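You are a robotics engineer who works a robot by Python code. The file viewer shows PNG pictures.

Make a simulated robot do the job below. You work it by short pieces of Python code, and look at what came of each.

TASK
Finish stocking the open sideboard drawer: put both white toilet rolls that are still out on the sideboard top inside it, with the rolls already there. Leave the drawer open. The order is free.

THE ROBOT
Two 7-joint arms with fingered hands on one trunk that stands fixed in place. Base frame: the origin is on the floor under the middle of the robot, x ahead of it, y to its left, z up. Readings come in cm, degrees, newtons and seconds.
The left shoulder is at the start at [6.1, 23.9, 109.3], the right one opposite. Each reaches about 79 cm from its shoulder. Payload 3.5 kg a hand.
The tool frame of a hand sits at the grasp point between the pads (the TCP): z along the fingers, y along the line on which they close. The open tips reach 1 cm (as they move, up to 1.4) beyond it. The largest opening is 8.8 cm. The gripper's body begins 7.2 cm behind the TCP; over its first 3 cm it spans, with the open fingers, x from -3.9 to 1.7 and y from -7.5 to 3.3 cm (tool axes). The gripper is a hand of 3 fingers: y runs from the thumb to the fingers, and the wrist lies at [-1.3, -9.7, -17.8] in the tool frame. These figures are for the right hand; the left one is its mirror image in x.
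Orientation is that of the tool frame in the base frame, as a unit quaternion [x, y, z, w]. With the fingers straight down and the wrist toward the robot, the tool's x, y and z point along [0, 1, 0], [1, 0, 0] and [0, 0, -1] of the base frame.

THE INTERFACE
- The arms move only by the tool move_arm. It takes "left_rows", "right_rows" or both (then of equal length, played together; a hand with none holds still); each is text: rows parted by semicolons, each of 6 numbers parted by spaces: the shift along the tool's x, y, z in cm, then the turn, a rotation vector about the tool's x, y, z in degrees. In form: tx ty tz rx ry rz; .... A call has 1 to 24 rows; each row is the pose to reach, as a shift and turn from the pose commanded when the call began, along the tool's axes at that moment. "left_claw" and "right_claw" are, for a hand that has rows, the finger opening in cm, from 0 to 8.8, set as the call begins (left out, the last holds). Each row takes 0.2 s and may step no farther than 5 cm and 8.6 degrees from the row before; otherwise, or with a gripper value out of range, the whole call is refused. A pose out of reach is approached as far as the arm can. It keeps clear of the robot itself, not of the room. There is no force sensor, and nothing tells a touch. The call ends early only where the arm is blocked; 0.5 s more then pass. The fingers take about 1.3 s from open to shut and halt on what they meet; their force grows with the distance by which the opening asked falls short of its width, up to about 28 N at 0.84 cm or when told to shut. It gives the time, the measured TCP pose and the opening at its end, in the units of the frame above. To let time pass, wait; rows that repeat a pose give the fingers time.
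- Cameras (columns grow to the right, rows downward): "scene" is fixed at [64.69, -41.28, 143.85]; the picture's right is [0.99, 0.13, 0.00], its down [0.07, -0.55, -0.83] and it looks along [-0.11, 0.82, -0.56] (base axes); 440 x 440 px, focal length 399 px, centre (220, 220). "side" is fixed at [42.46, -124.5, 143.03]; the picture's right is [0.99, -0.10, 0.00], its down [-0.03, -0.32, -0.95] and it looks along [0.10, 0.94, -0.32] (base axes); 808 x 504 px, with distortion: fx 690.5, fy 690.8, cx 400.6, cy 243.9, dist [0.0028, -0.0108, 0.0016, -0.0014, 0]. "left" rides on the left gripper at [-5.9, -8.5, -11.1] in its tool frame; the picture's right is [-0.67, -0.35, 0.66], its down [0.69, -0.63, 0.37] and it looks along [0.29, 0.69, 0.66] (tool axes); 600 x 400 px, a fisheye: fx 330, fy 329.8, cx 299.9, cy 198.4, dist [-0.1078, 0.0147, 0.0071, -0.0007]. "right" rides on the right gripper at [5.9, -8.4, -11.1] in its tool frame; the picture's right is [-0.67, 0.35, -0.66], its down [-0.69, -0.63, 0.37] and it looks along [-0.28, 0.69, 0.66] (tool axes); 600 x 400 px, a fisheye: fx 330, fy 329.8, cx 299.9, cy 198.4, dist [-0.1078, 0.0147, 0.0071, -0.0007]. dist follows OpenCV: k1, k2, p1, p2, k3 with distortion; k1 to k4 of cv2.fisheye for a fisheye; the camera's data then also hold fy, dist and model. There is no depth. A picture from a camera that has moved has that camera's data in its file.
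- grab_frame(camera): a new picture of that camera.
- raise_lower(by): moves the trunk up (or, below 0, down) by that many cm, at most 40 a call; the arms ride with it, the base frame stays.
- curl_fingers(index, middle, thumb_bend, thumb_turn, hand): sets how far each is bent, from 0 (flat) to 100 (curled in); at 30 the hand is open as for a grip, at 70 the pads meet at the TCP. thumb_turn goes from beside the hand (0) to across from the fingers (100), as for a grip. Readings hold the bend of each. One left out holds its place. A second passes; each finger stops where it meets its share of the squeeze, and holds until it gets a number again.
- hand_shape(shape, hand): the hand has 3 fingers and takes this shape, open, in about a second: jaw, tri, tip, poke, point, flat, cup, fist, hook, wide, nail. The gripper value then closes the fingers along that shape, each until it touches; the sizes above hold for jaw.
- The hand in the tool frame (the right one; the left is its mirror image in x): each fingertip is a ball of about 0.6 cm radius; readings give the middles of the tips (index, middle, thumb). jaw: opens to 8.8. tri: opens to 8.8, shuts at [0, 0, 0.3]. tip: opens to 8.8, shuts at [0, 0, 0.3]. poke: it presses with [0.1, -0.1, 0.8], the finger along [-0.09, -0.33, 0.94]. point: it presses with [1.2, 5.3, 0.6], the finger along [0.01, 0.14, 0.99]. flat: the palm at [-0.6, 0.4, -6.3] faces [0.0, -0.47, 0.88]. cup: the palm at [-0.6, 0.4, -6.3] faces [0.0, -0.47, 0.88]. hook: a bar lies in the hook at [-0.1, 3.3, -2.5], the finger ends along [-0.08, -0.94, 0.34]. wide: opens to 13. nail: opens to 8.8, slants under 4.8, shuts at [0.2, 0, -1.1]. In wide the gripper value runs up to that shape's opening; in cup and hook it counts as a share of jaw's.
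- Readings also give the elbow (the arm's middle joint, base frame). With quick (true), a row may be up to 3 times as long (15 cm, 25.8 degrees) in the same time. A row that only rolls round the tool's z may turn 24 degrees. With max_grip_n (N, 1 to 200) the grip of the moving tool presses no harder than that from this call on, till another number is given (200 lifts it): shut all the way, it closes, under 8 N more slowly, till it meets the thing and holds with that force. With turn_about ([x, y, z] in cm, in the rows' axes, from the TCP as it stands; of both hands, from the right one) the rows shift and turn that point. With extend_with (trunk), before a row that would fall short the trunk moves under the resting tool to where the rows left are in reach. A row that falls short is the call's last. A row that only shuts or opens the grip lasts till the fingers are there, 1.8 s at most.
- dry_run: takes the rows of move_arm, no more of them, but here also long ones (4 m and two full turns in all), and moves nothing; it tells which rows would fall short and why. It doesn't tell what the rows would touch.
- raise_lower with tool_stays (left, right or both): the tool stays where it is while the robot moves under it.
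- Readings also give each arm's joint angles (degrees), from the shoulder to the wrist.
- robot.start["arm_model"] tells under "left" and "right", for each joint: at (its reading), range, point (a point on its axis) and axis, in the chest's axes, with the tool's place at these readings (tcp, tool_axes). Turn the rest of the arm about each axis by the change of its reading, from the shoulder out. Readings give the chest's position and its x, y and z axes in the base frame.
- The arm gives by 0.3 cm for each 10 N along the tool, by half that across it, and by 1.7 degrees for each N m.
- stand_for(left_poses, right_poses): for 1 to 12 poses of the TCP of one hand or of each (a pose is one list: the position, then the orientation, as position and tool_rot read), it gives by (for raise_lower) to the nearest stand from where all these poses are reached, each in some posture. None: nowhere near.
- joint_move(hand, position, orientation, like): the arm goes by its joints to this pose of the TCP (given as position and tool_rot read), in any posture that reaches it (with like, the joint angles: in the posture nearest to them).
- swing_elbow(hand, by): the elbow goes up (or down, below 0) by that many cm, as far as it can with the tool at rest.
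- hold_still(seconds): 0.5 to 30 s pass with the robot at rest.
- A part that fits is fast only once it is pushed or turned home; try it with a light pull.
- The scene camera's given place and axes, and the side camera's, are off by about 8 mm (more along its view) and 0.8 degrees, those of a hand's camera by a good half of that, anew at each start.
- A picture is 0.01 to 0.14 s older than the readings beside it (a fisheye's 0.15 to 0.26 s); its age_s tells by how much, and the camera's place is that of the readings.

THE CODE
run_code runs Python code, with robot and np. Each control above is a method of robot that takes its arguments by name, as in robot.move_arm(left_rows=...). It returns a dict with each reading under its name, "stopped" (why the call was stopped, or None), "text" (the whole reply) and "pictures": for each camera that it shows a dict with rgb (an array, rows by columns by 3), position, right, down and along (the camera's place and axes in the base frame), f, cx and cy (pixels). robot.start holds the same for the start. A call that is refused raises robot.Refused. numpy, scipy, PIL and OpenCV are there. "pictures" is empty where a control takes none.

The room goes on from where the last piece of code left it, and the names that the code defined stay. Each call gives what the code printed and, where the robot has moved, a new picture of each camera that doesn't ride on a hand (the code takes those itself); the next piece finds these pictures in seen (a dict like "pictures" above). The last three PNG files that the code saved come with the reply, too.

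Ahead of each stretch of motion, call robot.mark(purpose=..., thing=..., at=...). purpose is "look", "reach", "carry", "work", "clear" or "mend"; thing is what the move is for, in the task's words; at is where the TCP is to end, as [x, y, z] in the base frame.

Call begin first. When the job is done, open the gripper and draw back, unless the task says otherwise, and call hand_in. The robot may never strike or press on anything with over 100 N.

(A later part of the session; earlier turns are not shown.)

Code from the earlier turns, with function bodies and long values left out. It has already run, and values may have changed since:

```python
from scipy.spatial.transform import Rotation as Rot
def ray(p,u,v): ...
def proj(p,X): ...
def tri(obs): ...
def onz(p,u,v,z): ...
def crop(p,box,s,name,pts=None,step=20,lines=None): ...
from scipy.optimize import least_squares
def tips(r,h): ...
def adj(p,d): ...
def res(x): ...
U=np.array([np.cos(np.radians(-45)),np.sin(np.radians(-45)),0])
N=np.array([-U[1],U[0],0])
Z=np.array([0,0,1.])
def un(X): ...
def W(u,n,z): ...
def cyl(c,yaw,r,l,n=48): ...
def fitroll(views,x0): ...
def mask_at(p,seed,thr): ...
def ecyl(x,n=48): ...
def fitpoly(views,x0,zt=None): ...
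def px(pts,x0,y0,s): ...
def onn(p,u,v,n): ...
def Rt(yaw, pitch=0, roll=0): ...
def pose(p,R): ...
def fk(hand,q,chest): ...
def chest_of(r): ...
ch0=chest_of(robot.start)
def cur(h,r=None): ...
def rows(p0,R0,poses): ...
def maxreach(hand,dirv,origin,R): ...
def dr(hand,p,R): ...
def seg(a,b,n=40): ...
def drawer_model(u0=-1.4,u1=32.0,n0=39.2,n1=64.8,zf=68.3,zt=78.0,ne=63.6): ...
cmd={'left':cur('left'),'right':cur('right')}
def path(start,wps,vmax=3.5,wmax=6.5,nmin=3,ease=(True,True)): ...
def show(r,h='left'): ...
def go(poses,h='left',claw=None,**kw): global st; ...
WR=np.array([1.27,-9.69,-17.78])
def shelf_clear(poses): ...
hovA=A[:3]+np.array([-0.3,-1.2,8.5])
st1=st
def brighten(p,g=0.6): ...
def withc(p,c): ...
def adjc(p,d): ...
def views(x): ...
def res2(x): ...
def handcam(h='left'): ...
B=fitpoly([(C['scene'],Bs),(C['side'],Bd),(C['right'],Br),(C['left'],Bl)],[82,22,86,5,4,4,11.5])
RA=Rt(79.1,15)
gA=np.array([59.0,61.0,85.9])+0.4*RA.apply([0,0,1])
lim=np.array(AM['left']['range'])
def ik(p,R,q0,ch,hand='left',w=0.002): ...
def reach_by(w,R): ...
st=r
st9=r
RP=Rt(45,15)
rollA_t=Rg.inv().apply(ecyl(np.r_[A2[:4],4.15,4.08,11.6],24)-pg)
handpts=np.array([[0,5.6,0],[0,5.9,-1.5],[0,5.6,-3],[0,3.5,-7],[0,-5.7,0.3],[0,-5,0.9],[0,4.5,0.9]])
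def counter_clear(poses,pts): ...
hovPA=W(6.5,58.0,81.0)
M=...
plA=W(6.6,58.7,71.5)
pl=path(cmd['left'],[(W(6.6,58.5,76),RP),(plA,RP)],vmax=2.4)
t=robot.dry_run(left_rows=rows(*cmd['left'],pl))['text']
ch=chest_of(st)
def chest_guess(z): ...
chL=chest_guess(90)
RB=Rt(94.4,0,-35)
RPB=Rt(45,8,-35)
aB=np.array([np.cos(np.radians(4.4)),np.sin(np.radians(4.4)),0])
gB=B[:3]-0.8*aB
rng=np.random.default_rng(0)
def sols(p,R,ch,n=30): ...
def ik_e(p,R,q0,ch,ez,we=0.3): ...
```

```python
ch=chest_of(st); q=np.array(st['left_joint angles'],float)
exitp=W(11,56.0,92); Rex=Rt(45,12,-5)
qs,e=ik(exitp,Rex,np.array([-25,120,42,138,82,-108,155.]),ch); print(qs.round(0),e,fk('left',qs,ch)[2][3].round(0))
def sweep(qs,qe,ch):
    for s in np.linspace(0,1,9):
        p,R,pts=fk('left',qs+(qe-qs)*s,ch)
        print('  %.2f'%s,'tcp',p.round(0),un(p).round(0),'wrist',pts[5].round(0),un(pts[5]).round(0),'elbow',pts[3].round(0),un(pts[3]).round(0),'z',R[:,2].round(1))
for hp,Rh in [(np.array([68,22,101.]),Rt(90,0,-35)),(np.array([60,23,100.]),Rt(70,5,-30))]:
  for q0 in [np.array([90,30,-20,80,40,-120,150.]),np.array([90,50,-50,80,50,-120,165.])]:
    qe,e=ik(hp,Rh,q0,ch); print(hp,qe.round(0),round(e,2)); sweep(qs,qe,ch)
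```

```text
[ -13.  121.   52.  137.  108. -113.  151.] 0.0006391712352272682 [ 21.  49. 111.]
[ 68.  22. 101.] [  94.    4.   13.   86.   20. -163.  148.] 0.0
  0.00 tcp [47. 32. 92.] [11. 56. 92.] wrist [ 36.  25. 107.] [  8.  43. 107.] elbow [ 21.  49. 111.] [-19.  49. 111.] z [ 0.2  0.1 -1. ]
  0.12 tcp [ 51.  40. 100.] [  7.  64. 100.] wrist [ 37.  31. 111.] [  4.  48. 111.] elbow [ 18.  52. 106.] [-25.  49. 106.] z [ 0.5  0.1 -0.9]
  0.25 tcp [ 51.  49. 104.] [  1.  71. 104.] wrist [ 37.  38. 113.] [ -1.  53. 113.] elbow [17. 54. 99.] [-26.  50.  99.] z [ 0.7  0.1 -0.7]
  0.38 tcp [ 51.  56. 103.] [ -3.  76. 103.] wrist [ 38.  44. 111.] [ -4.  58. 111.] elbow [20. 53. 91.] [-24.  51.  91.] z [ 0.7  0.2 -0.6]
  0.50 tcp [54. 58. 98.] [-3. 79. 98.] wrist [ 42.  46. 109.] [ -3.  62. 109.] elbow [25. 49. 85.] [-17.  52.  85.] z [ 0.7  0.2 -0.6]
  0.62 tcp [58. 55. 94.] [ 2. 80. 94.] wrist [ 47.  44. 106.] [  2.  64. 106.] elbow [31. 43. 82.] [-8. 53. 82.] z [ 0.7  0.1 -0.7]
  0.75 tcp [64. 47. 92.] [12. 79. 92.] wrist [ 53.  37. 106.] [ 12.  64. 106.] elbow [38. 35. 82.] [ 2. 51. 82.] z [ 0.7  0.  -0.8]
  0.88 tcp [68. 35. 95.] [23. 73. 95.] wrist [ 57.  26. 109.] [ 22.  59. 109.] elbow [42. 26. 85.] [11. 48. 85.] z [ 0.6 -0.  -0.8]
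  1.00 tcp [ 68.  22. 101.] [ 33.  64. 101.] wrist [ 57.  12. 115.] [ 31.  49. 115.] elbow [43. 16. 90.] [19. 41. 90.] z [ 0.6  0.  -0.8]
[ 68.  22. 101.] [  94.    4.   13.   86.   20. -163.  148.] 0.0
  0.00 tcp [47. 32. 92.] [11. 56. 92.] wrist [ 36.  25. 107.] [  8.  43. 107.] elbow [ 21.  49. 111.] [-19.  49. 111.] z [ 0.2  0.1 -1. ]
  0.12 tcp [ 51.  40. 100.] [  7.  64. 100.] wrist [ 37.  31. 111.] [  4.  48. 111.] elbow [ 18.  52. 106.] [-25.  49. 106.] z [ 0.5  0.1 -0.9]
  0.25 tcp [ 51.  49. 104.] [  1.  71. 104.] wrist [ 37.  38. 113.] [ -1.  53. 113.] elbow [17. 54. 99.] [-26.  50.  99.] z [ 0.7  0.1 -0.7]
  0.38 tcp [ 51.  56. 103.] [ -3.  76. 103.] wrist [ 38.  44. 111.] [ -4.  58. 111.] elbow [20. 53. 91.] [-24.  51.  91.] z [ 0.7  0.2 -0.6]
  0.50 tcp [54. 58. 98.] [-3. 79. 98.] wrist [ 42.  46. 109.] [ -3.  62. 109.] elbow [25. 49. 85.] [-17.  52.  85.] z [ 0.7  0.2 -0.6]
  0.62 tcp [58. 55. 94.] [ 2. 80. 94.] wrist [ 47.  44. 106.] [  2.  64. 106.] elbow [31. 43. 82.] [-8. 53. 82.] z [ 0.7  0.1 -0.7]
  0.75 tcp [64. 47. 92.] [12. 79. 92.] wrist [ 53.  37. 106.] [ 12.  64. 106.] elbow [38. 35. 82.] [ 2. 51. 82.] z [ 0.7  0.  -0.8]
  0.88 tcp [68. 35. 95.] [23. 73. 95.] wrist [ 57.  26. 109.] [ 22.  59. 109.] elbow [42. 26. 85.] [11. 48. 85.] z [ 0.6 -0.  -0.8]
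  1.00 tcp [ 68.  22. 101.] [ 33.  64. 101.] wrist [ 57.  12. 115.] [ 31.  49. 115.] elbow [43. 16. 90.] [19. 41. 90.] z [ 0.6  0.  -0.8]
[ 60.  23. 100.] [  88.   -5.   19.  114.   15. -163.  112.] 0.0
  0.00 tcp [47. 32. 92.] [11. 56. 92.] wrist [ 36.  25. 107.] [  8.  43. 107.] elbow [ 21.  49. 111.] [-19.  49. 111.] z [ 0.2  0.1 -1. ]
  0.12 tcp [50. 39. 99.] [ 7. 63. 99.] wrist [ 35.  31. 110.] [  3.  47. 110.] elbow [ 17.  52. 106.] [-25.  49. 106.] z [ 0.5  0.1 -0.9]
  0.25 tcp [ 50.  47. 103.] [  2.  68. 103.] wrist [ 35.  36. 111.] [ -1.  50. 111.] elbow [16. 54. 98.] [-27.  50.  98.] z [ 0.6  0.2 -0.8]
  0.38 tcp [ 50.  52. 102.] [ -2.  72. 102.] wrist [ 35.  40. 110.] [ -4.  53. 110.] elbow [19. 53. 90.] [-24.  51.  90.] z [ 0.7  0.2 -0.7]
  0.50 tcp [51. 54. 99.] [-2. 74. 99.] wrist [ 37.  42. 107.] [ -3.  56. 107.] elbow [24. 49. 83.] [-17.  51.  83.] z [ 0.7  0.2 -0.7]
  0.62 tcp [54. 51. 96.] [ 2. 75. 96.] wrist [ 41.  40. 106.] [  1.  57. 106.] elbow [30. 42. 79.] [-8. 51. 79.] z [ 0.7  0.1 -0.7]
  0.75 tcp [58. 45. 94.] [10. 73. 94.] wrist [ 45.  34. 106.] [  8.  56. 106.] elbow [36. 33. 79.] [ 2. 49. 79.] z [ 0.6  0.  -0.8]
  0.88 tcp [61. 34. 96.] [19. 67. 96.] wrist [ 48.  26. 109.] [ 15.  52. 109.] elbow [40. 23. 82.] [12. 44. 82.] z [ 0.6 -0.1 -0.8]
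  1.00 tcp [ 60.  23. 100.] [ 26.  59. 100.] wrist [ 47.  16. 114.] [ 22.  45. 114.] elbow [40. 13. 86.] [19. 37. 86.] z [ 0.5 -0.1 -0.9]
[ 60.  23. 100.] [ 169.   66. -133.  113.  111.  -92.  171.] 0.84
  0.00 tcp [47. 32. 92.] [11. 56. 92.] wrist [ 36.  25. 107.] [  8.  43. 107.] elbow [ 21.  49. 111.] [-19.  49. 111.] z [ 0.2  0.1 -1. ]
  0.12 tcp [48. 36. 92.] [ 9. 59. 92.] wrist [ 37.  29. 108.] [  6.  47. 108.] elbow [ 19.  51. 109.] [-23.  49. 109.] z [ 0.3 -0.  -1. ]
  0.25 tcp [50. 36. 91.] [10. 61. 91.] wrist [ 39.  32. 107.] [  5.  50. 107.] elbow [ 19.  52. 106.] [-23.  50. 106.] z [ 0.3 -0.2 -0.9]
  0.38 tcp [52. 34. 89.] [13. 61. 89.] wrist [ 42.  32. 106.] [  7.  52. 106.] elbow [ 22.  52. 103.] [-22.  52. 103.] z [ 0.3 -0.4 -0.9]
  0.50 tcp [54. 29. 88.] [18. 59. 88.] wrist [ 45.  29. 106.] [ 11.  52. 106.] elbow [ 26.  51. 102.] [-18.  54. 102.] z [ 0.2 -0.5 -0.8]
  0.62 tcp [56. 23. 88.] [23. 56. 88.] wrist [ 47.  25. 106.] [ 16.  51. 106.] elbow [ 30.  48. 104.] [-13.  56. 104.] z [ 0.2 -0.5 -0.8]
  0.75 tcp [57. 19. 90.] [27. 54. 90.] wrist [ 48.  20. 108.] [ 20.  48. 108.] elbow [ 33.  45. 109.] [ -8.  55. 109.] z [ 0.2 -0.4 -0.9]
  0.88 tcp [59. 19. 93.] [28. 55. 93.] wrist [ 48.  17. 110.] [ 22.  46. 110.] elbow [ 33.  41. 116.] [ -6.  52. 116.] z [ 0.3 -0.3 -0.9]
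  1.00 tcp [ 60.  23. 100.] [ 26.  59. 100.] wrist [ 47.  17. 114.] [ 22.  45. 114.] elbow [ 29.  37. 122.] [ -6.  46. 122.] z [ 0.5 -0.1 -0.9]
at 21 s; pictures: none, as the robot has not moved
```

```python
def track(q,poses,ch,sub=3,verbose=True,start=None):
    q=np.array(q,float); out=[]
    p0,R0,_=fk('left',q,ch); prev=(p0,Rot.from_matrix(R0))
    for p,R in poses:
        for s in np.linspace(0,1,sub+1)[1:]:
            pp=prev[0]+(p-prev[0])*s; RR=prev[1]*Rot.from_rotvec((prev[1].inv()*R).as_rotvec()*s)
            q,e=ik(pp,RR,q,ch,w=0.01)
        prev=(p,R); pts=fk('left',q,ch)[2]; out.append(q)
        if verbose: print('  tcp',un(p).round(0),'q',q.round(0),'e%.1f'%e,'elbow',pts[3].round(0),un(pts[3]).round(0),'wrist',un(pts[5]).round(0))
    return out
# check the predictor on the two moves made so far
o=track(robot.start['left_joint angles'],path(cur('left',robot.start),[([45,46.5,100.5],Rt(42,10)),(hovA,Rt(78.7,15))]),ch0,sub=1,verbose=False);print(o[-1].round(0),st1['left_joint angles'])
o=track([-48.5,132.7,46.1,74,91.8,-83.8,127.1],path((gA,RA),[(gA+[-0.3,-0.8,3.5],RA),(W(2.5,73,90.5),Rt(63,15)),(W(6,60,89.3),Rt(47,15)),(W(6.5,58.0,85.5),RP),(hovPA,RP)],vmax=3.0),chest_of(st9),sub=1,verbose=False);print(o[-1].round(0),[-32.0,120.3,42.4,143.4,80.6,-108.2,159.7])
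exitp=W(8,57.0,90); Rex=Rt(45,12,0)
plx=path(cmd['left'],[(W(6.6,58.5,74.5),RP),(W(6.8,57.3,79),RP),(exitp,Rex)],vmax=3)
qs=track(q,plx,ch)[-1]
for hp,Rh,q0 in [(W(18,58,93),Rt(50,5,-20),[95,85,-70,125,60,-90,160.]),(W(24,60,94),Rt(55,0,-30),[90,70,-60,115,60,-100,160.])]:
    qe,e=ik(hp,Rh,np.array(q0),ch); print(hp,qe.round(0),round(e,2)); sweep(qs,qe,ch)
    hovB=gB-RB.apply([0,0,1])*9+[-2,0,3]
    pl=path((hp,Rh),[(hovB,RB)]); track(qe,pl,ch,sub=1)
```

```text
[-65. 146.  48.  62.  97. -78. 125.] [-62.5, 145.9, 45.5, 64.3, 97.7, -78.9, 126.1]
[ -40.  122.   47.  141.   78. -107.  160.] [-32.0, 120.3, 42.4, 143.4, 80.6, -108.2, 159.7]
  tcp [ 7. 59. 73.] q [ -58.  129.   49.  136.   63. -102.  169.] e0.0 elbow [ 27.  48. 106.] [-15.  53. 106.] wrist [ 5. 45. 87.]
  tcp [ 7. 58. 75.] q [ -54.  126.   51.  139.   68. -105.  166.] e0.0 elbow [ 25.  49. 107.] [-17.  52. 107.] wrist [ 5. 44. 90.]
  tcp [ 7. 57. 78.] q [ -50.  123.   54.  142.   75. -109.  164.] e0.0 elbow [ 24.  49. 107.] [-18.  52. 107.] wrist [ 5. 44. 93.]
  tcp [ 7. 57. 81.] q [ -45.  120.   57.  143.   82. -112.  161.] e0.0 elbow [ 23.  50. 108.] [-19.  51. 108.] wrist [ 6. 43. 96.]
  tcp [ 7. 57. 84.] q [ -43.  118.   63.  143.   90. -115.  158.] e0.0 elbow [ 22.  50. 108.] [-20.  51. 108.] wrist [ 6. 43. 99.]
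  tcp [ 8. 57. 87.] q [ -39.  117.   67.  142.   98. -118.  154.] e0.0 elbow [ 21.  50. 108.] [-21.  50. 108.] wrist [  6.  43. 102.]
  tcp [ 8. 57. 89.] q [ -37.  116.   69.  140.  104. -120.  151.] e0.0 elbow [ 21.  50. 108.] [-21.  50. 108.] wrist [  7.  44. 104.]
  tcp [ 8. 57. 90.] q [ -35.  116.   71.  139.  106. -121.  150.] e0.0 elbow [ 20.  50. 109.] [-21.  50. 109.] wrist [  7.  44. 105.]
[53.74011537 28.28427125 93.        ] [ 111.   94.  -69.  134.  103. -113.  158.] 0.0
  0.00 tcp [46. 35. 90.] [ 8. 57. 90.] wrist [ 36.  26. 105.] [  7.  44. 105.] elbow [ 20.  50. 109.] [-21.  50. 109.] z [ 0.1  0.1 -1. ]
  0.12 tcp [46. 37. 91.] [ 7. 59. 91.] wrist [ 36.  28. 106.] [  6.  45. 106.] elbow [ 19.  51. 108.] [-22.  50. 108.] z [ 0.2  0.1 -1. ]
  0.25 tcp [47. 38. 91.] [ 6. 60. 91.] wrist [ 36.  29. 106.] [  5.  46. 106.] elbow [ 18.  52. 107.] [-23.  50. 107.] z [ 0.2  0.1 -1. ]
  0.38 tcp [48. 38. 91.] [ 7. 61. 91.] wrist [ 37.  30. 106.] [  5.  48. 106.] elbow [ 18.  52. 106.] [-24.  50. 106.] z [ 0.2  0.  -1. ]
  0.50 tcp [49. 37. 90.] [ 8. 61. 90.] wrist [ 38.  30. 106.] [  5.  48. 106.] elbow [ 19.  52. 105.] [-23.  51. 105.] z [ 0.3 -0.  -1. ]
  0.62 tcp [50. 35. 90.] [10. 61. 90.] wrist [ 39.  30. 106.] [  6.  49. 106.] elbow [ 21.  52. 104.] [-22.  52. 104.] z [ 0.3 -0.1 -1. ]
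  0.75 tcp [52. 33. 91.] [13. 60. 91.] wrist [ 40.  28. 107.] [  8.  48. 107.] elbow [ 23.  52. 104.] [-20.  53. 104.] z [ 0.3 -0.1 -0.9]
  0.88 tcp [53. 31. 92.] [16. 59. 92.] wrist [ 41.  27. 107.] [ 10.  48. 107.] elbow [ 25.  51. 105.] [-18.  54. 105.] z [ 0.3 -0.2 -0.9]
  1.00 tcp [54. 28. 93.] [18. 58. 93.] wrist [ 41.  24. 108.] [ 12.  46. 108.] elbow [ 27.  49. 107.] [-16.  54. 107.] z [ 0.3 -0.2 -0.9]
  tcp [19. 59. 93.] q [ 112.   91.  -70.  131.  103. -116.  162.] e0.0 elbow [ 28.  49. 107.] [-14.  54. 107.] wrist [ 13.  47. 108.]
  tcp [21. 60. 94.] q [ 113.   86.  -73.  126.  104. -120.  168.] e0.0 elbow [ 31.  47. 107.] [-12.  55. 107.] wrist [ 16.  47. 109.]
  tcp [24. 61. 94.] q [ 133.   81.  -98.  119.  102. -110.  171.] e0.3 elbow [ 32.  44. 112.] [ -9.  54. 112.] wrist [ 19.  48. 109.]
  tcp [27. 63. 94.] q [ 160.   65. -135.  110.  103.  -86.  171.] e0.3 elbow [ 32.  37. 120.] [ -4.  48. 120.] wrist [ 23.  49. 109.]
  tcp [29. 64. 95.] q [ 164.   52. -146.  101.  110.  -75.  171.] e0.2 elbow [ 33.  31. 122.] [  1.  45. 122.] wrist [ 26.  50. 109.]
  tcp [32. 65. 95.] q [ 160.   46. -146.   91.  117.  -76.  171.] e0.4 elbow [ 34.  28. 122.] [  5.  44. 122.] wrist [ 30.  51. 110.]
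  tcp [34. 67. 96.] q [ 156.   40. -146.   79.  124.  -79.  171.] e0.5 elbow [ 36.  25. 120.] [  8.  44. 120.] wrist [ 33.  53. 110.]
  tcp [36. 68. 96.] q [ 152.   35. -146.   69.  130.  -82.  171.] e0.5 elbow [ 38.  23. 118.] [ 11.  43. 118.] wrist [ 36.  54. 110.]
  tcp [37. 68. 96.] q [ 150.   33. -146.   64.  132.  -84.  171.] e0.5 elbow [ 39.  22. 117.] [ 12.  43. 117.] wrist [ 37.  54. 111.]
[59.39696962 25.45584412 94.        ] [ 101.   85.  -58.  123.   98. -112.  163.] 0.0
  0.00 tcp [46. 35. 90.] [ 8. 57. 90.] wrist [ 36.  26. 105.] [  7.  44. 105.] elbow [ 20.  50. 109.] [-21.  50. 109.] z [ 0.1  0.1 -1. ]
  0.12 tcp [47. 37. 91.] [ 7. 59. 91.] wrist [ 36.  29. 106.] [  6.  46. 106.] elbow [ 19.  51. 108.] [-23.  50. 108.] z [ 0.2  0.1 -1. ]
  0.25 tcp [48. 39. 91.] [ 6. 61. 91.] wrist [ 37.  31. 106.] [  5.  48. 106.] elbow [ 18.  52. 106.] [-24.  50. 106.] z [ 0.3  0.  -1. ]
  0.38 tcp [49. 40. 91.] [ 7. 63. 91.] wrist [ 38.  32. 106.] [  4.  50. 106.] elbow [ 18.  53. 104.] [-24.  50. 104.] z [ 0.3 -0.  -1. ]
  0.50 tcp [51. 39. 91.] [ 9. 63. 91.] wrist [ 40.  33. 106.] [  5.  51. 106.] elbow [ 20.  53. 102.] [-23.  51. 102.] z [ 0.3 -0.1 -0.9]
  0.62 tcp [53. 36. 90.] [12. 63. 90.] wrist [ 41.  32. 106.] [  7.  52. 106.] elbow [ 22.  52. 101.] [-21.  53. 101.] z [ 0.4 -0.2 -0.9]
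  0.75 tcp [56. 33. 91.] [16. 63. 91.] wrist [ 43.  30. 107.] [ 10.  52. 107.] elbow [ 25.  51. 101.] [-19.  54. 101.] z [ 0.4 -0.3 -0.9]
  0.88 tcp [58. 29. 92.] [20. 61. 92.] wrist [ 45.  27. 107.] [ 13.  51. 107.] elbow [ 28.  50. 102.] [-15.  55. 102.] z [ 0.4 -0.3 -0.9]
  1.00 tcp [59. 25. 94.] [24. 60. 94.] wrist [ 46.  23. 109.] [ 16.  49. 109.] elbow [ 31.  48. 105.] [-12.  56. 105.] z [ 0.4 -0.3 -0.9]
  tcp [25. 61. 94.] q [ 103.   82.  -60.  121.   98. -115.  167.] e0.0 elbow [ 32.  47. 105.] [-10.  56. 105.] wrist [ 17.  49. 109.]
  tcp [27. 62. 94.] q [ 114.   79.  -74.  116.   98. -113.  171.] e0.2 elbow [ 34.  45. 107.] [ -8.  56. 107.] wrist [ 20.  49. 109.]
  tcp [29. 63. 95.] q [ 151.   70. -122.  108.  100.  -88.  171.] e0.5 elbow [ 33.  39. 117.] [ -5.  51. 117.] wrist [ 23.  50. 110.]
  tcp [31. 64. 95.] q [ 163.   52. -146.   99.  108.  -70.  171.] e0.2 elbow [ 33.  31. 122.] [  1.  45. 122.] wrist [ 27.  51. 110.]
  tcp [33. 66. 96.] q [ 160.   46. -146.   89.  116.  -73.  171.] e0.4 elbow [ 35.  28. 121.] [  5.  44. 121.] wrist [ 30.  52. 110.]
  tcp [35. 67. 96.] q [ 156.   40. -146.   78.  124.  -77.  171.] e0.5 elbow [ 36.  25. 120.] [  8.  44. 120.] wrist [ 34.  53. 110.]
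  tcp [36. 68. 96.] q [ 152.   35. -146.   69.  129.  -82.  171.] e0.5 elbow [ 38.  23. 118.] [ 11.  43. 118.] wrist [ 36.  54. 110.]
  tcp [37. 68. 96.] q [ 150.   33. -146.   64.  132.  -84.  171.] e0.5 elbow [ 39.  22. 117.] [ 12.  43. 117.] wrist [ 37.  54. 111.]
at 21 s; pictures: none, as the robot has not moved
```

```python
boxes={'panel':([-5.3,36.1,65],[35.2,39.5,79.9]),'wallL':([-3.7,37.8,66],[-1.85,66,77.7]),'wallR':([31.7,37.8,66],[33.5,66,77.7]),
       'rolls':([0,44,68],[30,62,76.2]),'counter':([-80,64.3,0],[90,95,82]),'upper':([-80,64,121.8],[90,95,200])}
UN=np.stack([U,N,Z],1)
def bdist(X,b):
    Y=X@UN; return np.linalg.norm(np.maximum(np.maximum(np.array(b[0])-Y,Y-np.array(b[1])),0),axis=1).min()
def arm_clear(q,ch):
    p,R,pts=fk('left',q,ch)
    parts={'upper':(seg(pts[1],pts[3],10),5.3),'fore':(np.vstack([seg(pts[3],pts[4],4),seg(pts[4],pts[5],8)]),4.8),'wrist':(seg(pts[5],pts[6],3),5.0)}
    return min((round(bdist(X,b)-r,1),k,n) for k,(X,r) in parts.items() for n,b in boxes.items())
chM=chest_guess(91.5)
def lerpR(a,b,s): return a*Rot.from_rotvec((a.inv()*b).as_rotvec()*s)
for pit in [0,-10,-20]:
  RB=Rt(94.4,pit,-35); hovB=gB+np.array([-6,0.5,13])
  for hp,Rh,q0 in [(W(24,60,94),Rt(55,pit,-30),[90,70,-50,115,60,-100,160.]),(W(24,60,94),Rt(55,pit,-30),[75,55,-20,115,50,-120,140.])]:
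    qe,e=ik(hp,Rh,np.array(q0),ch)
    c1=min(arm_clear(qs+(qe-qs)*s,ch) for s in np.linspace(0,1,11))
    o=track(qe,path((hp,Rh),[(hovB,RB)]),ch,sub=1,verbose=False)
    c2=min(arm_clear(x,ch) for x in o)
    ql,e1=ik(hovB-[0,0,6.5],RB,o[-1],chM,w=.01)
    o2=track(ql,path((hovB-[0,0,6.5],RB),[(gB,RB)]),chM,sub=1,verbose=False)
    print(pit,'qe',qe.round(0),c1,'\n   hov',o[-1].round(0),c2,'\n   grasp',o2[-1].round(0),fk('left',o2[-1],chM)[2][3].round(0),arm_clear(o2[-1],chM),np.linalg.norm(fk('left',o2[-1],chM)[0]-gB).round(2))
```

```text
0 qe [  98.   84.  -54.  123.   99. -115.  164.] (np.float64(13.3), 'fore', 'upper') 
   hov [ 149.   35. -141.   59.  130.  -89.  170.] (np.float64(7.7), 'wrist', 'upper') 
   grasp [ 145.   30. -145.   48.  131.  -84.  167.] [ 45.  21. 105.] (np.float64(9.2), 'wrist', 'counter') 0.0
0 qe [  82.   75.  -33.  123.  102. -131.  166.] (np.float64(11.5), 'upper', 'counter') 
   hov [ 149.   35. -141.   59.  130.  -89.  170.] (np.float64(7.7), 'wrist', 'upper') 
   grasp [ 145.   30. -145.   48.  131.  -84.  167.] [ 45.  21. 105.] (np.float64(9.2), 'wrist', 'counter') 0.0
-10 qe [  96.   85.  -51.  118.  105. -109.  159.] (np.float64(12.1), 'fore', 'upper') 
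   hov [ 148.   42. -134.   60.  129.  -88.  171.] (np.float64(5.5), 'wrist', 'upper') 
   grasp [ 146.   34. -143.   50.  134.  -78.  166.] [ 44.  23. 106.] (np.float64(9.6), 'upper', 'panel') 0.0
-10 qe [  82.   76.  -30.  118.  108. -126.  163.] (np.float64(11.8), 'upper', 'counter') 
   hov [ 148.   42. -134.   60.  129.  -88.  171.] (np.float64(5.5), 'wrist', 'upper') 
   grasp [ 146.   34. -143.   50.  134.  -78.  166.] [ 44.  23. 106.] (np.float64(9.6), 'upper', 'panel') 0.0
-20 qe [  94.   85.  -48.  113.  113. -106.  154.] (np.float64(9.4), 'wrist', 'upper') 
   hov [ 146.   47. -127.   61.  129.  -86.  171.] (np.float64(3.6), 'wrist', 'upper') 
   grasp [ 146.   40. -137.   52.  134.  -75.  165.] [ 44.  26. 106.] (np.float64(9.6), 'upper', 'panel') 0.0
-20 qe [  80.   76.  -27.  112.  115. -123.  160.] (np.float64(9.4), 'wrist', 'upper') 
   hov [ 146.   47. -127.   61.  129.  -86.  171.] (np.float64(3.6), 'wrist', 'upper') 
   grasp [ 146.   40. -137.   52.  134.  -75.  165.] [ 44.  26. 106.] (np.float64(9.6), 'upper', 'panel') 0.0
at 21 s; pictures: none, as the robot has not moved
```

```python
for pit,rl,pp in [(-10,-35,3),(-5,-32,5)]:
    RB=Rt(94.4,pit,rl); RPB=Rt(45,pp,rl)
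    qg,e=ik(gB,RB,np.array([146,34,-143,50,134,-78,166.]),chM,w=.01); print(pit,rl,qg.round(0),round(e,2))
    pl=path((gB,RB),[(gB+[-2,0,4],RB),(W(32,65,90.5),Rt(70,pit/2,rl)),(W(25,58.5,88),Rt(48,pp,rl)),(W(23,58,81),RPB),(W(23,58.5,71.7),RPB)],vmax=3)
    o=track(qg,pl,chM,sub=1)
    print([arm_clear(x,chM)[0].item() for x in o],arm_clear(o[-1],chM))
```

```text
-10 -35 [ 146.   34. -143.   50.  134.  -78.  166.] 0.0
  tcp [42. 73. 87.] q [ 148.   35. -143.   51.  135.  -80.  165.] e0.0 elbow [ 44.  23. 107.] [ 15.  47. 107.] wrist [ 40.  60. 103.]
  tcp [41. 73. 90.] q [ 152.   36. -143.   54.  135.  -81.  166.] e0.0 elbow [ 43.  23. 108.] [ 14.  47. 108.] wrist [ 39.  60. 105.]
  tcp [40. 71. 90.] q [ 156.   39. -144.   63.  133.  -79.  168.] e0.0 elbow [ 41.  25. 111.] [ 12.  46. 111.] wrist [ 37.  58. 105.]
  tcp [37. 70. 90.] q [ 162.   44. -146.   76.  126.  -74.  169.] e0.0 elbow [ 39.  27. 113.] [  8.  47. 113.] wrist [ 34.  57. 106.]
  tcp [35. 68. 90.] q [ 168.   51. -146.   89.  117.  -70.  168.] e0.0 elbow [ 36.  30. 115.] [  4.  47. 115.] wrist [ 30.  55. 105.]
  tcp [33. 66. 90.] q [ 169.   61. -140.  100.  107.  -73.  169.] e0.0 elbow [ 34.  35. 114.] [ -0.  49. 114.] wrist [ 27.  53. 105.]
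  tcp [31. 64. 90.] q [ 169.   70. -135.  110.  100.  -77.  169.] e0.0 elbow [ 33.  39. 113.] [ -4.  51. 113.] wrist [ 23.  52. 105.]
  tcp [29. 62. 90.] q [ 169.   78. -132.  119.   94.  -80.  167.] e0.0 elbow [ 31.  42. 111.] [ -8.  52. 111.] wrist [ 20.  50. 104.]
  tcp [27. 60. 89.] q [ 169.   85. -130.  127.   88.  -81.  164.] e0.0 elbow [ 29.  45. 109.] [-11.  53. 109.] wrist [ 17.  48. 103.]
  tcp [25. 59. 88.] q [ 169.   90. -131.  133.   84.  -81.  162.] e0.0 elbow [ 28.  47. 108.] [-13.  53. 108.] wrist [ 15.  48. 102.]
  tcp [24. 58. 86.] q [ 167.   93. -132.  136.   80.  -80.  162.] e0.0 elbow [ 28.  47. 107.] [-14.  53. 107.] wrist [ 13.  47. 100.]
  tcp [23. 58. 83.] q [ 163.   95. -133.  139.   72.  -77.  164.] e0.0 elbow [ 28.  48. 105.] [-15.  54. 105.] wrist [12. 47. 97.]
  tcp [23. 58. 80.] q [ 158.   94. -135.  140.   64.  -76.  168.] e0.0 elbow [ 28.  48. 105.] [-14.  54. 105.] wrist [12. 48. 94.]
  tcp [23. 58. 78.] q [ 147.   94. -129.  140.   58.  -76.  171.] e0.1 elbow [ 29.  48. 103.] [-14.  55. 103.] wrist [12. 48. 91.]
  tcp [23. 58. 75.] q [ 125.   95. -110.  140.   54.  -79.  171.] e0.2 elbow [ 30.  49. 100.] [-14.  56. 100.] wrist [12. 48. 88.]
  tcp [23. 58. 73.] q [107.  94. -94. 139.  52. -81. 171.] e0.1 elbow [31. 50. 97.] [-14.  57.  97.] wrist [12. 48. 86.]
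  tcp [23. 58. 72.] q [ 99.  92. -87. 139.  51. -83. 171.] e0.0 elbow [31. 50. 95.] [-14.  57.  95.] wrist [12. 48. 85.]
[9.7, 9.8, 9.9, 10.1, 10.3, 10.3, 10.3, 10.3, 10.3, 10.3, 10.3, 10.1, 9.1, 6.4, 3.6, 1.5, 0.4] (np.float64(0.4), 'wrist', 'rolls')
-5 -32 [ 144.   31. -143.   44.  136.  -85.  162.] 0.01
  tcp [42. 73. 87.] q [ 146.   32. -143.   45.  137.  -86.  162.] e0.0 elbow [ 44.  22. 105.] [ 16.  47. 105.] wrist [ 41.  60. 103.]
  tcp [41. 73. 90.] q [ 149.   33. -143.   49.  137.  -87.  163.] e0.0 elbow [ 43.  22. 107.] [ 15.  46. 107.] wrist [ 40.  59. 105.]
  tcp [40. 71. 90.] q [ 154.   36. -144.   59.  135.  -85.  166.] e0.0 elbow [ 42.  23. 110.] [ 13.  46. 110.] wrist [ 39.  58. 105.]
  tcp [37. 70. 90.] q [ 161.   42. -145.   73.  128.  -79.  166.] e0.0 elbow [ 39.  26. 113.] [ 10.  46. 113.] wrist [ 35.  56. 105.]
  tcp [35. 68. 90.] q [ 167.   49. -146.   87.  119.  -73.  166.] e0.0 elbow [ 37.  29. 115.] [  5.  47. 115.] wrist [ 31.  55. 106.]
  tcp [33. 66. 90.] q [ 169.   59. -140.   99.  109.  -75.  166.] e0.0 elbow [ 35.  34. 114.] [  1.  49. 114.] wrist [ 27.  53. 105.]
  tcp [31. 64. 90.] q [ 169.   68. -135.  108.  103.  -80.  167.] e0.0 elbow [ 33.  38. 113.] [ -3.  50. 113.] wrist [ 24.  51. 105.]
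  tcp [28. 62. 90.] q [ 169.   76. -132.  118.   96.  -82.  166.] e0.0 elbow [ 32.  41. 112.] [ -7.  52. 112.] wrist [ 21.  49. 104.]
  tcp [27. 60. 89.] q [ 169.   83. -130.  127.   90.  -84.  164.] e0.0 elbow [ 30.  44. 110.] [-10.  52. 110.] wrist [ 18.  48. 103.]
  tcp [25. 59. 88.] q [ 169.   88. -130.  132.   86.  -83.  162.] e0.0 elbow [ 29.  46. 108.] [-12.  53. 108.] wrist [ 15.  47. 102.]
  tcp [24. 58. 86.] q [ 167.   90. -131.  136.   82.  -83.  162.] e0.0 elbow [ 28.  47. 107.] [-13.  53. 107.] wrist [ 14.  47. 100.]
  tcp [23. 58. 83.] q [ 163.   92. -133.  139.   74.  -81.  164.] e0.0 elbow [ 28.  47. 106.] [-14.  54. 106.] wrist [13. 47. 97.]
  tcp [23. 58. 80.] q [ 158.   92. -135.  140.   66.  -79.  168.] e0.0 elbow [ 29.  47. 105.] [-13.  54. 105.] wrist [12. 47. 94.]
  tcp [23. 58. 78.] q [ 147.   92. -128.  140.   61.  -80.  171.] e0.1 elbow [ 30.  48. 103.] [-12.  55. 103.] wrist [12. 47. 91.]
  tcp [23. 58. 75.] q [ 126.   93. -110.  140.   57.  -83.  171.] e0.1 elbow [ 31.  49. 100.] [-13.  56. 100.] wrist [12. 48. 88.]
  tcp [23. 58. 73.] q [109.  92. -96. 139.  55. -86. 171.] e0.1 elbow [32. 49. 97.] [-12.  57.  97.] wrist [12. 48. 86.]
  tcp [23. 58. 72.] q [102.  91. -90. 139.  54. -87. 171.] e0.0 elbow [32. 49. 96.] [-12.  57.  96.] wrist [12. 48. 85.]
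[9.6, 9.7, 9.9, 10.1, 10.3, 10.3, 10.3, 10.3, 10.3, 10.3, 10.3, 10.2, 9.3, 6.5, 3.8, 1.6, 0.6] (np.float64(0.6), 'wrist', 'rolls')
at 21 s; pictures: none, as the robot has not moved
```

```python
exitp=W(8.5,56.8,92); Rex=Rt(45,12,0)
plx=path(cmd['left'],[(W(6.6,58.5,74.5),RP),(W(6.8,57.3,79),RP),(exitp,Rex)],vmax=3.2)
print(len(plx),counter_clear(plx,handpts))
t=robot.dry_run(left_rows=rows(*cmd['left'],plx))['text'];print(t)
if t.startswith('every'):
    robot.mark(purpose='clear',thing='far toilet roll, now in the drawer',at=[float(v) for v in exitp])
    go(plx)
    H5=handcam(); crop(brighten(H5),(0,0,600,400),2,'a.png',pts=np.vstack([M]),step=50)
    s=robot.grab_frame(camera='scene')['pictures']['scene']; crop(withc(s,'scene'),(90,210,300,400),6,'b.png')
    s=robot.grab_frame(camera='right')['pictures']['right']; crop(s,(0,0,600,400),2,'c.png',step=50)
ch=chest_of(st); qs=np.array(st['left_joint angles'],float)
RB=Rt(94.4,-5,-32); hovB=gB+np.array([-7.5,0.5,14])
qe,e=ik(hovB,RB,np.array([149,38,-138,60,130,-89,168.]),ch,w=.01); print(hovB,qe.round(0),e); sweep(qs,qe,ch)
print(min(arm_clear(qs+(qe-qs)*s,ch) for s in np.linspace(0,1,21)))
```

```text
8 [2.8, 1.4, 1.6, 2.4, 4.6, 7.3, 9.5, 10.5]
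every row is in reach
left fingertips at the last pose, as now bent (base frame): [[50.0, 37.3, 92.8], [49.0, 38.3, 92.7], [42.6, 30.6, 90.8]]
t 22.9 stopped None pos [46.02 34.12 92.05] un [ 8.41 56.67 92.05] grip 8.82 q [-21.2, 117.6, 61.0, 137.6, 112.2, -121.7, 149.5] elbow [20.13, 50.0, 110.32] [-21.12  49.59 110.32] chest [8.24, 0.04, 98.42] [-8.1, 37.4]
  err [-0.15 -0.03  0.05] [0.4 0.1 0.3] tips [[-0.46, 5.13, 0.16], [0.91, 5.03, 0.28], [-0.01, -5.19, 0.13]] [30.0, 29.0, 26.0, 97.0]
[74.35341966 22.98515951 99.89579588] [ 150.   39. -138.   61.  133.  -91.  169.] 0.0018094792164810266
  0.00 tcp [46. 34. 92.] [ 9. 56. 92.] wrist [ 36.  25. 108.] [  7.  43. 108.] elbow [ 20.  50. 110.] [-21.  50. 110.] z [ 0.1  0.1 -1. ]
  0.12 tcp [47. 40. 90.] [ 5. 61. 90.] wrist [ 39.  33. 108.] [  4.  51. 108.] elbow [ 18.  52. 106.] [-24.  49. 106.] z [ 0.1 -0.1 -1. ]
  0.25 tcp [49. 41. 86.] [ 6. 64. 86.] wrist [ 43.  39. 105.] [  3.  58. 105.] elbow [ 19.  53. 101.] [-25.  51. 101.] z [ 0.1 -0.4 -0.9]
  0.38 tcp [53. 38. 80.] [11. 64. 80.] wrist [ 48.  40. 100.] [  6.  62. 100.] elbow [23. 52. 97.] [-21.  53.  97.] z [ 0.1 -0.6 -0.8]
  0.50 tcp [56. 30. 76.] [18. 61. 76.] wrist [54. 36. 96.] [13. 64. 96.] elbow [29. 49. 95.] [-14.  56.  95.] z [ 0.  -0.7 -0.7]
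  0.62 tcp [60. 23. 75.] [26. 59. 75.] wrist [60. 28. 95.] [22. 62. 95.] elbow [36. 44. 96.] [-6. 57. 96.] z [-0.  -0.7 -0.7]
  0.75 tcp [64. 19. 76.] [31. 59. 76.] wrist [63. 21. 97.] [30. 59. 97.] elbow [ 41.  38. 102.] [  2.  56. 102.] z [-0.  -0.5 -0.8]
  0.88 tcp [69. 20. 83.] [35. 63. 83.] wrist [ 65.  16. 103.] [ 35.  57. 103.] elbow [ 42.  31. 110.] [  7.  51. 110.] z [ 0.2 -0.3 -0.9]
  1.00 tcp [ 74.  23. 100.] [ 36.  69. 100.] wrist [ 65.  14. 115.] [ 36.  55. 115.] elbow [ 38.  25. 118.] [  9.  45. 118.] z [ 0.5 -0.  -0.8]
(np.float64(2.5), 'wrist', 'counter')
at 23 s; pictures: scene, side, a.png, b.png, c.png
```

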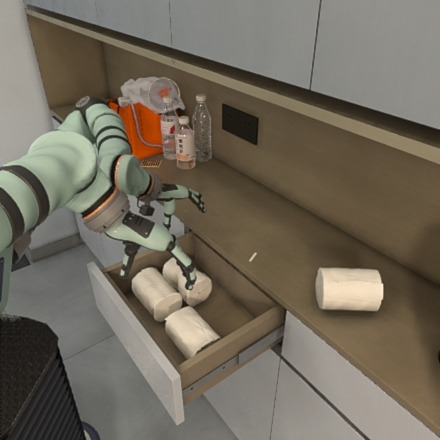

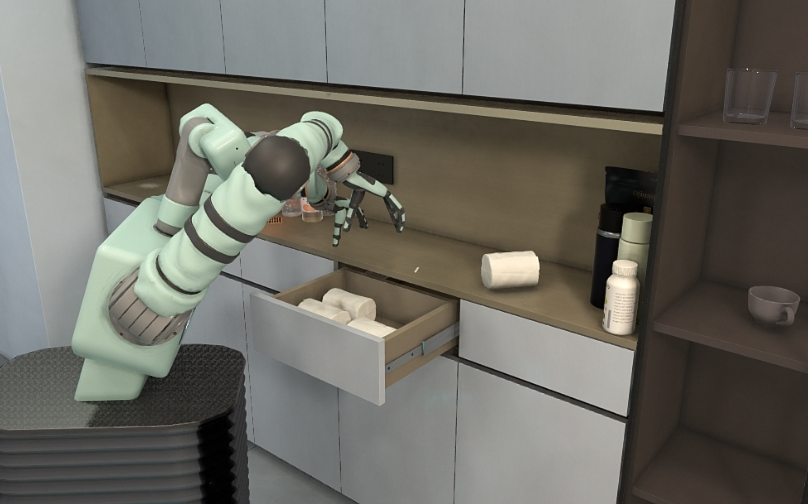

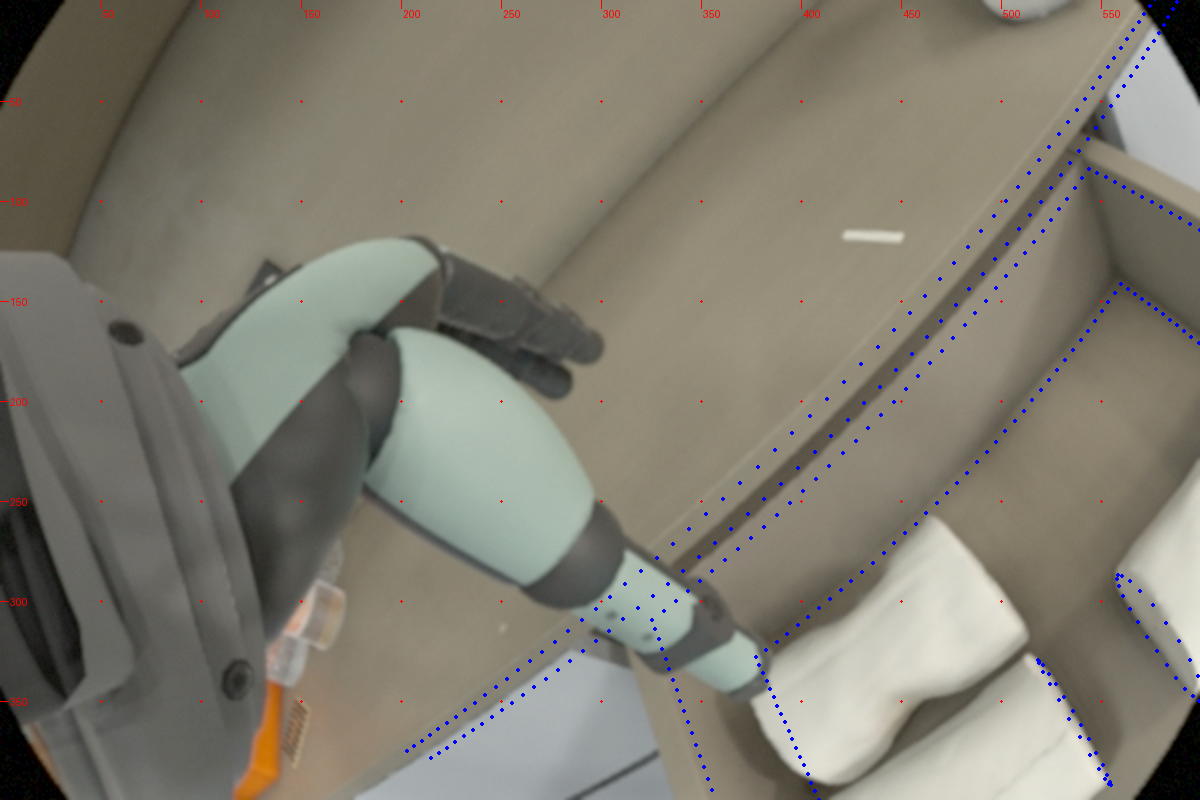

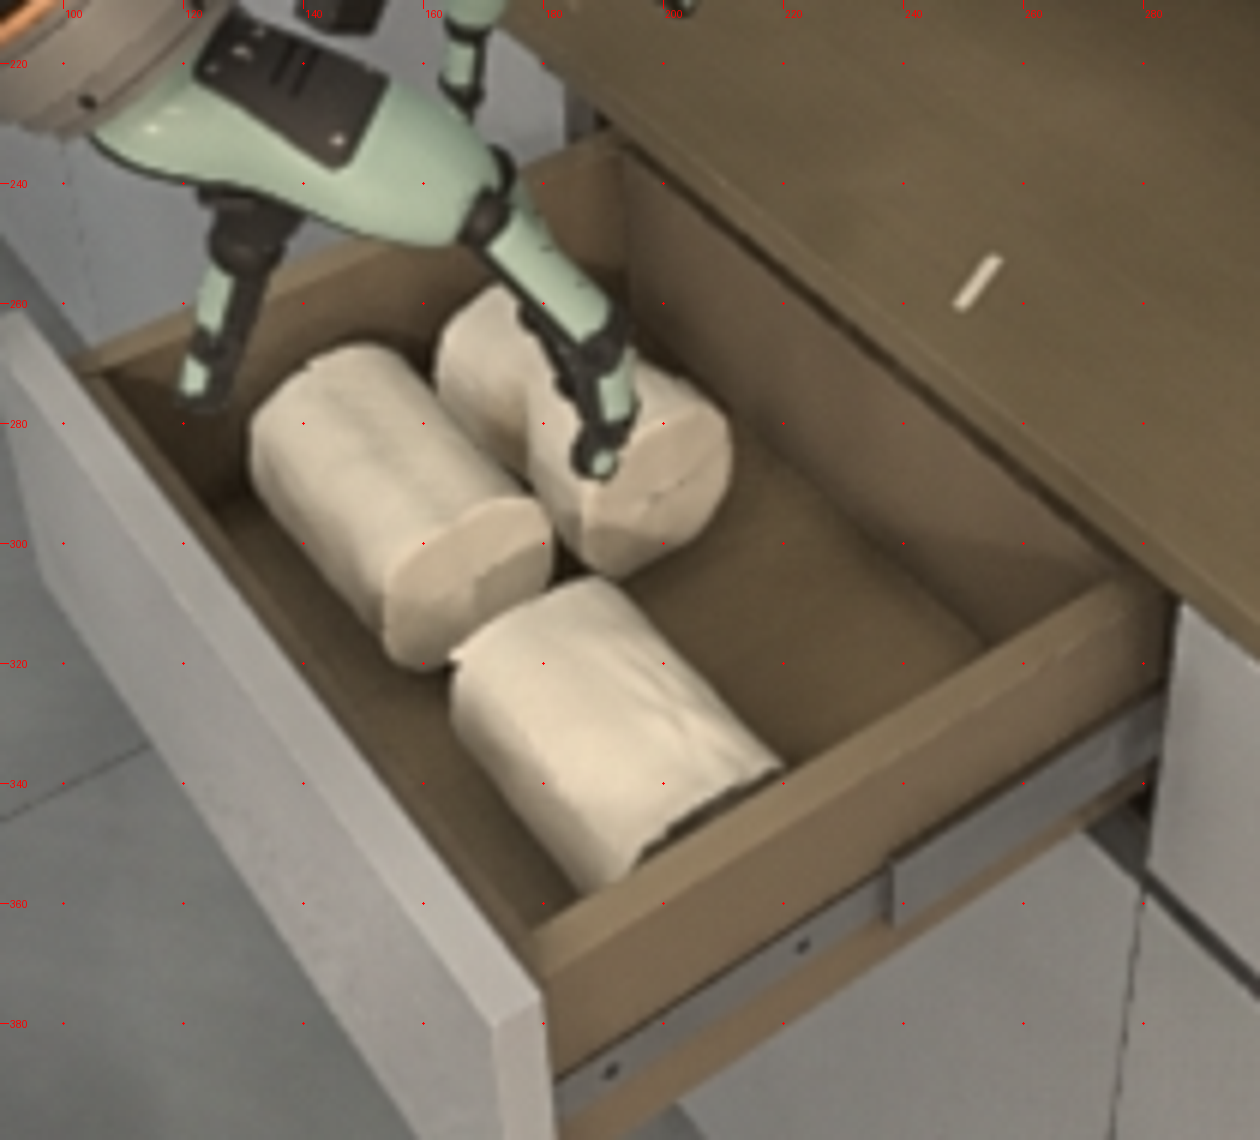

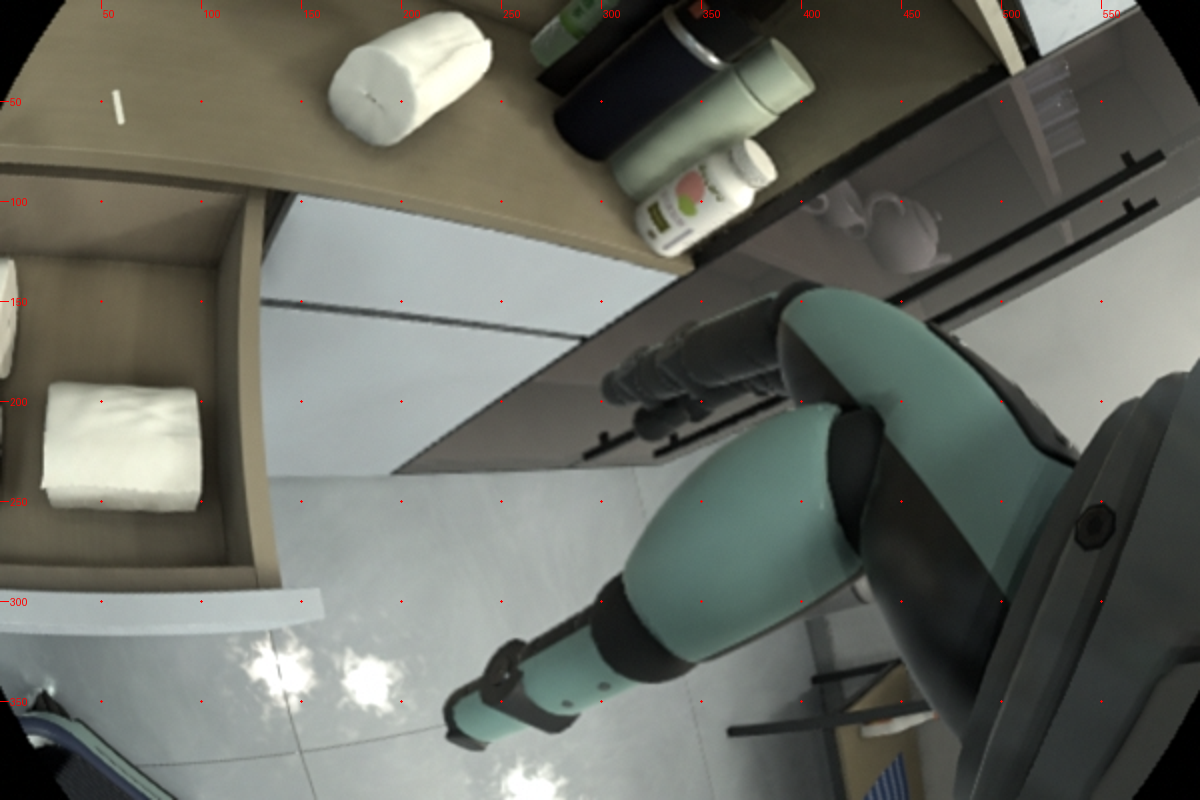

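```python
midp=W(23,59,95); Rmid=Rt(53,-2,-26)
qe,e=ik(midp,Rmid,np.array([105,84,-62,123,100,-110,160.]),ch,w=.01); print(midp,qe.round(0),e); sweep(qs,qe,ch)
print(min(arm_clear(qs+(qe-qs)*s,ch) for s in np.linspace(0,1,21)))
o=track(qe,path((midp,Rmid),[(hovB,RB)]),ch,sub=1)
print([arm_clear(x,ch)[0].item() for x in o])
pr=fk('right',st['right_joint angles'],ch); print('right',pr[0].round(0),pr[2].round(0))
```

```text
[57.98275606 25.45584412 95.        ] [ 107.   86.  -62.  123.  105. -112.  159.] 0.003335207059823078
  0.00 tcp [46. 34. 92.] [ 9. 56. 92.] wrist [ 36.  25. 108.] [  7.  43. 108.] elbow [ 20.  50. 110.] [-21.  50. 110.] z [ 0.1  0.1 -1. ]
  0.12 tcp [47. 36. 93.] [ 7. 59. 93.] wrist [ 36.  28. 108.] [  6.  45. 108.] elbow [ 19.  51. 109.] [-23.  49. 109.] z [ 0.2  0.1 -1. ]
  0.25 tcp [48. 38. 93.] [ 7. 60. 93.] wrist [ 37.  30. 109.] [  5.  48. 109.] elbow [ 18.  52. 108.] [-24.  49. 108.] z [ 0.2  0.  -1. ]
  0.38 tcp [49. 38. 93.] [ 8. 62. 93.] wrist [ 38.  31. 109.] [  5.  49. 109.] elbow [ 19.  52. 106.] [-24.  50. 106.] z [ 0.3 -0.1 -1. ]
  0.50 tcp [51. 37. 92.] [10. 62. 92.] wrist [ 40.  32. 109.] [  5.  51. 109.] elbow [ 20.  52. 104.] [-23.  51. 104.] z [ 0.3 -0.2 -0.9]
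  0.62 tcp [53. 35. 92.] [12. 62. 92.] wrist [ 41.  31. 109.] [  7.  51. 109.] elbow [ 22.  52. 103.] [-21.  53. 103.] z [ 0.3 -0.2 -0.9]
  0.75 tcp [55. 32. 93.] [16. 61. 93.] wrist [ 43.  29. 109.] [ 10.  51. 109.] elbow [ 25.  51. 103.] [-18.  54. 103.] z [ 0.3 -0.3 -0.9]
  0.88 tcp [57. 29. 93.] [20. 60. 93.] wrist [ 44.  27. 110.] [ 13.  50. 110.] elbow [ 28.  50. 104.] [-15.  55. 104.] z [ 0.3 -0.3 -0.9]
  1.00 tcp [58. 25. 95.] [23. 59. 95.] wrist [ 45.  24. 111.] [ 15.  49. 111.] elbow [ 30.  48. 106.] [-12.  55. 106.] z [ 0.3 -0.3 -0.9]
(np.float64(11.4), 'fore', 'upper')
  tcp [24. 60. 95.] q [ 108.   84.  -63.  120.  105. -115.  163.] e0.0 elbow [ 32.  47. 106.] [-11.  55. 106.] wrist [ 17.  49. 111.]
  tcp [26. 61. 96.] q [ 111.   79.  -66.  114.  106. -119.  169.] e0.0 elbow [ 33.  45. 107.] [ -8.  56. 107.] wrist [ 19.  50. 112.]
  tcp [28. 63. 97.] q [ 127.   76.  -87.  107.  106. -111.  171.] e0.1 elbow [ 34.  43. 111.] [ -6.  54. 111.] wrist [ 22.  51. 112.]
  tcp [30. 64. 98.] q [ 146.   67. -114.   98.  109.  -98.  171.] e0.1 elbow [ 34.  38. 117.] [ -3.  51. 117.] wrist [ 26.  52. 113.]
  tcp [32. 66. 98.] q [ 153.   57. -127.   88.  115.  -91.  171.] e0.0 elbow [ 35.  33. 119.] [  1.  48. 119.] wrist [ 29.  53. 114.]
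  tcp [34. 67. 99.] q [ 152.   49. -132.   77.  123.  -90.  171.] e0.0 elbow [ 36.  29. 119.] [  5.  47. 119.] wrist [ 32.  54. 114.]
  tcp [ 36.  68. 100.] q [ 150.   43. -133.   67.  128.  -92.  171.] e0.0 elbow [ 38.  27. 118.] [  8.  46. 118.] wrist [ 35.  55. 115.]
  tcp [ 36.  69. 100.] q [ 148.   41. -133.   61.  130.  -94.  171.] e0.0 elbow [ 38.  26. 118.] [  9.  45. 118.] wrist [ 36.  55. 115.]
[11.1, 10.6, 8.5, 7.5, 8.4, 7.6, 6.5, 5.9]
right [ 49.   2. 104.] [[ 12. -17.  97.]
 [ 14. -23. 100.]
 [ 20. -25. 107.]
 [ 34. -28. 122.]
 [ 37. -19. 123.]
 [ 40.   0. 122.]
 [ 43.   0. 117.]]
at 23 s; pictures: none, as the robot has not moved
```

```python
robot.mark(purpose='reach',thing='right toilet roll on the sideboard top',at=[float(v) for v in gB])
r=robot.joint_move(hand='left',position=[float(v) for v in midp],orientation=[float(v) for v in Rmid.as_quat()],like=[float(v) for v in qe])
st=r; cmd['left']=(midp,Rmid); show(r)
if not r['stopped'] and np.abs(np.array(r['left_joint angles'])-qe).max()<35:
    pl=path(cmd['left'],[(hovB,RB)])
    t=robot.dry_run(left_rows=rows(*cmd['left'],pl))['text'];print(len(pl),t)
    if t.startswith('every'):
        r=go(pl,claw=11.0)
        if not r['stopped']:
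            r=robot.raise_lower(by=-6.5); st=r; cmd['left']=(hovB-[0,0,6.5],RB); show(r); print(r['right_position'],r['right_joint angles'])
            H6=handcam(); crop(brighten(H6),(0,0,600,400),2,'a.png',pts=np.vstack([ecyl(B),tips(st,'left')]),step=50)
```

```text
t 26.4 stopped None pos [57.97 25.38 95.03] un [23.04 58.94 95.03] grip 8.82 q [103.8, 85.2, -59.1, 122.9, 105.1, -114.2, 160.7] elbow [30.39, 47.71, 106.45] [-12.25  55.23 106.45] chest [8.07, -0.01, 98.92] [-8.1, 37.4]
  err [-0.01 -0.08  0.03] [ 0.2 -0.  -0.5] tips [[-0.46, 5.13, 0.16], [0.91, 5.03, 0.28], [-0.01, -5.19, 0.13]] [30.0, 29.0, 26.0, 97.0]
8 every row is in reach
left fingertips at the last pose, as now bent (base frame): [[74.5, 28.1, 99.5], [73.4, 27.9, 98.7], [74.8, 17.8, 100.3]]
t 28.6 stopped None pos [74.41 23.07 99.8 ] un [36.3  68.93 99.8 ] grip 10.9 q [147.4, 42.6, -128.8, 62.3, 127.9, -97.3, 173.6] elbow [38.31, 26.72, 117.64] [  8.2   45.98 117.64] chest [8.28, 0.12, 98.59] [-8.1, 37.4]
  err [ 0.06  0.08 -0.1 ] [-0.2 -0.2 -0.1] tips [[-0.57, 6.01, -0.33], [1.0, 6.13, -0.38], [0.01, -6.07, -0.52]] [22.0, 23.0, 0.0, 100.0]
t 29.9 stopped None pos [74.29 22.86 93.68] un [36.37 68.7  93.68] grip 10.9 q [167.7, 43.4, -143.3, 73.0, 134.6, -91.8, 173.3] elbow [38.16, 26.2, 113.25] [  8.46  45.51 113.25] chest [11.95, -0.0, 90.28] [-1.6, 43.9]
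  err [-0.06 -0.13  0.28] [ 0.  -0.1  0.2] tips [[-0.57, 6.01, -0.33], [1.0, 6.13, -0.38], [0.01, -6.07, -0.52]] [22.0, 23.0, 0.0, 100.0]
[49.26, 1.69, 97.31] [167.7, 49.6, -89.7, 106.5, -110.4, 104.5, -122.7]
at 30 s; pictures: scene, side, a.png
```

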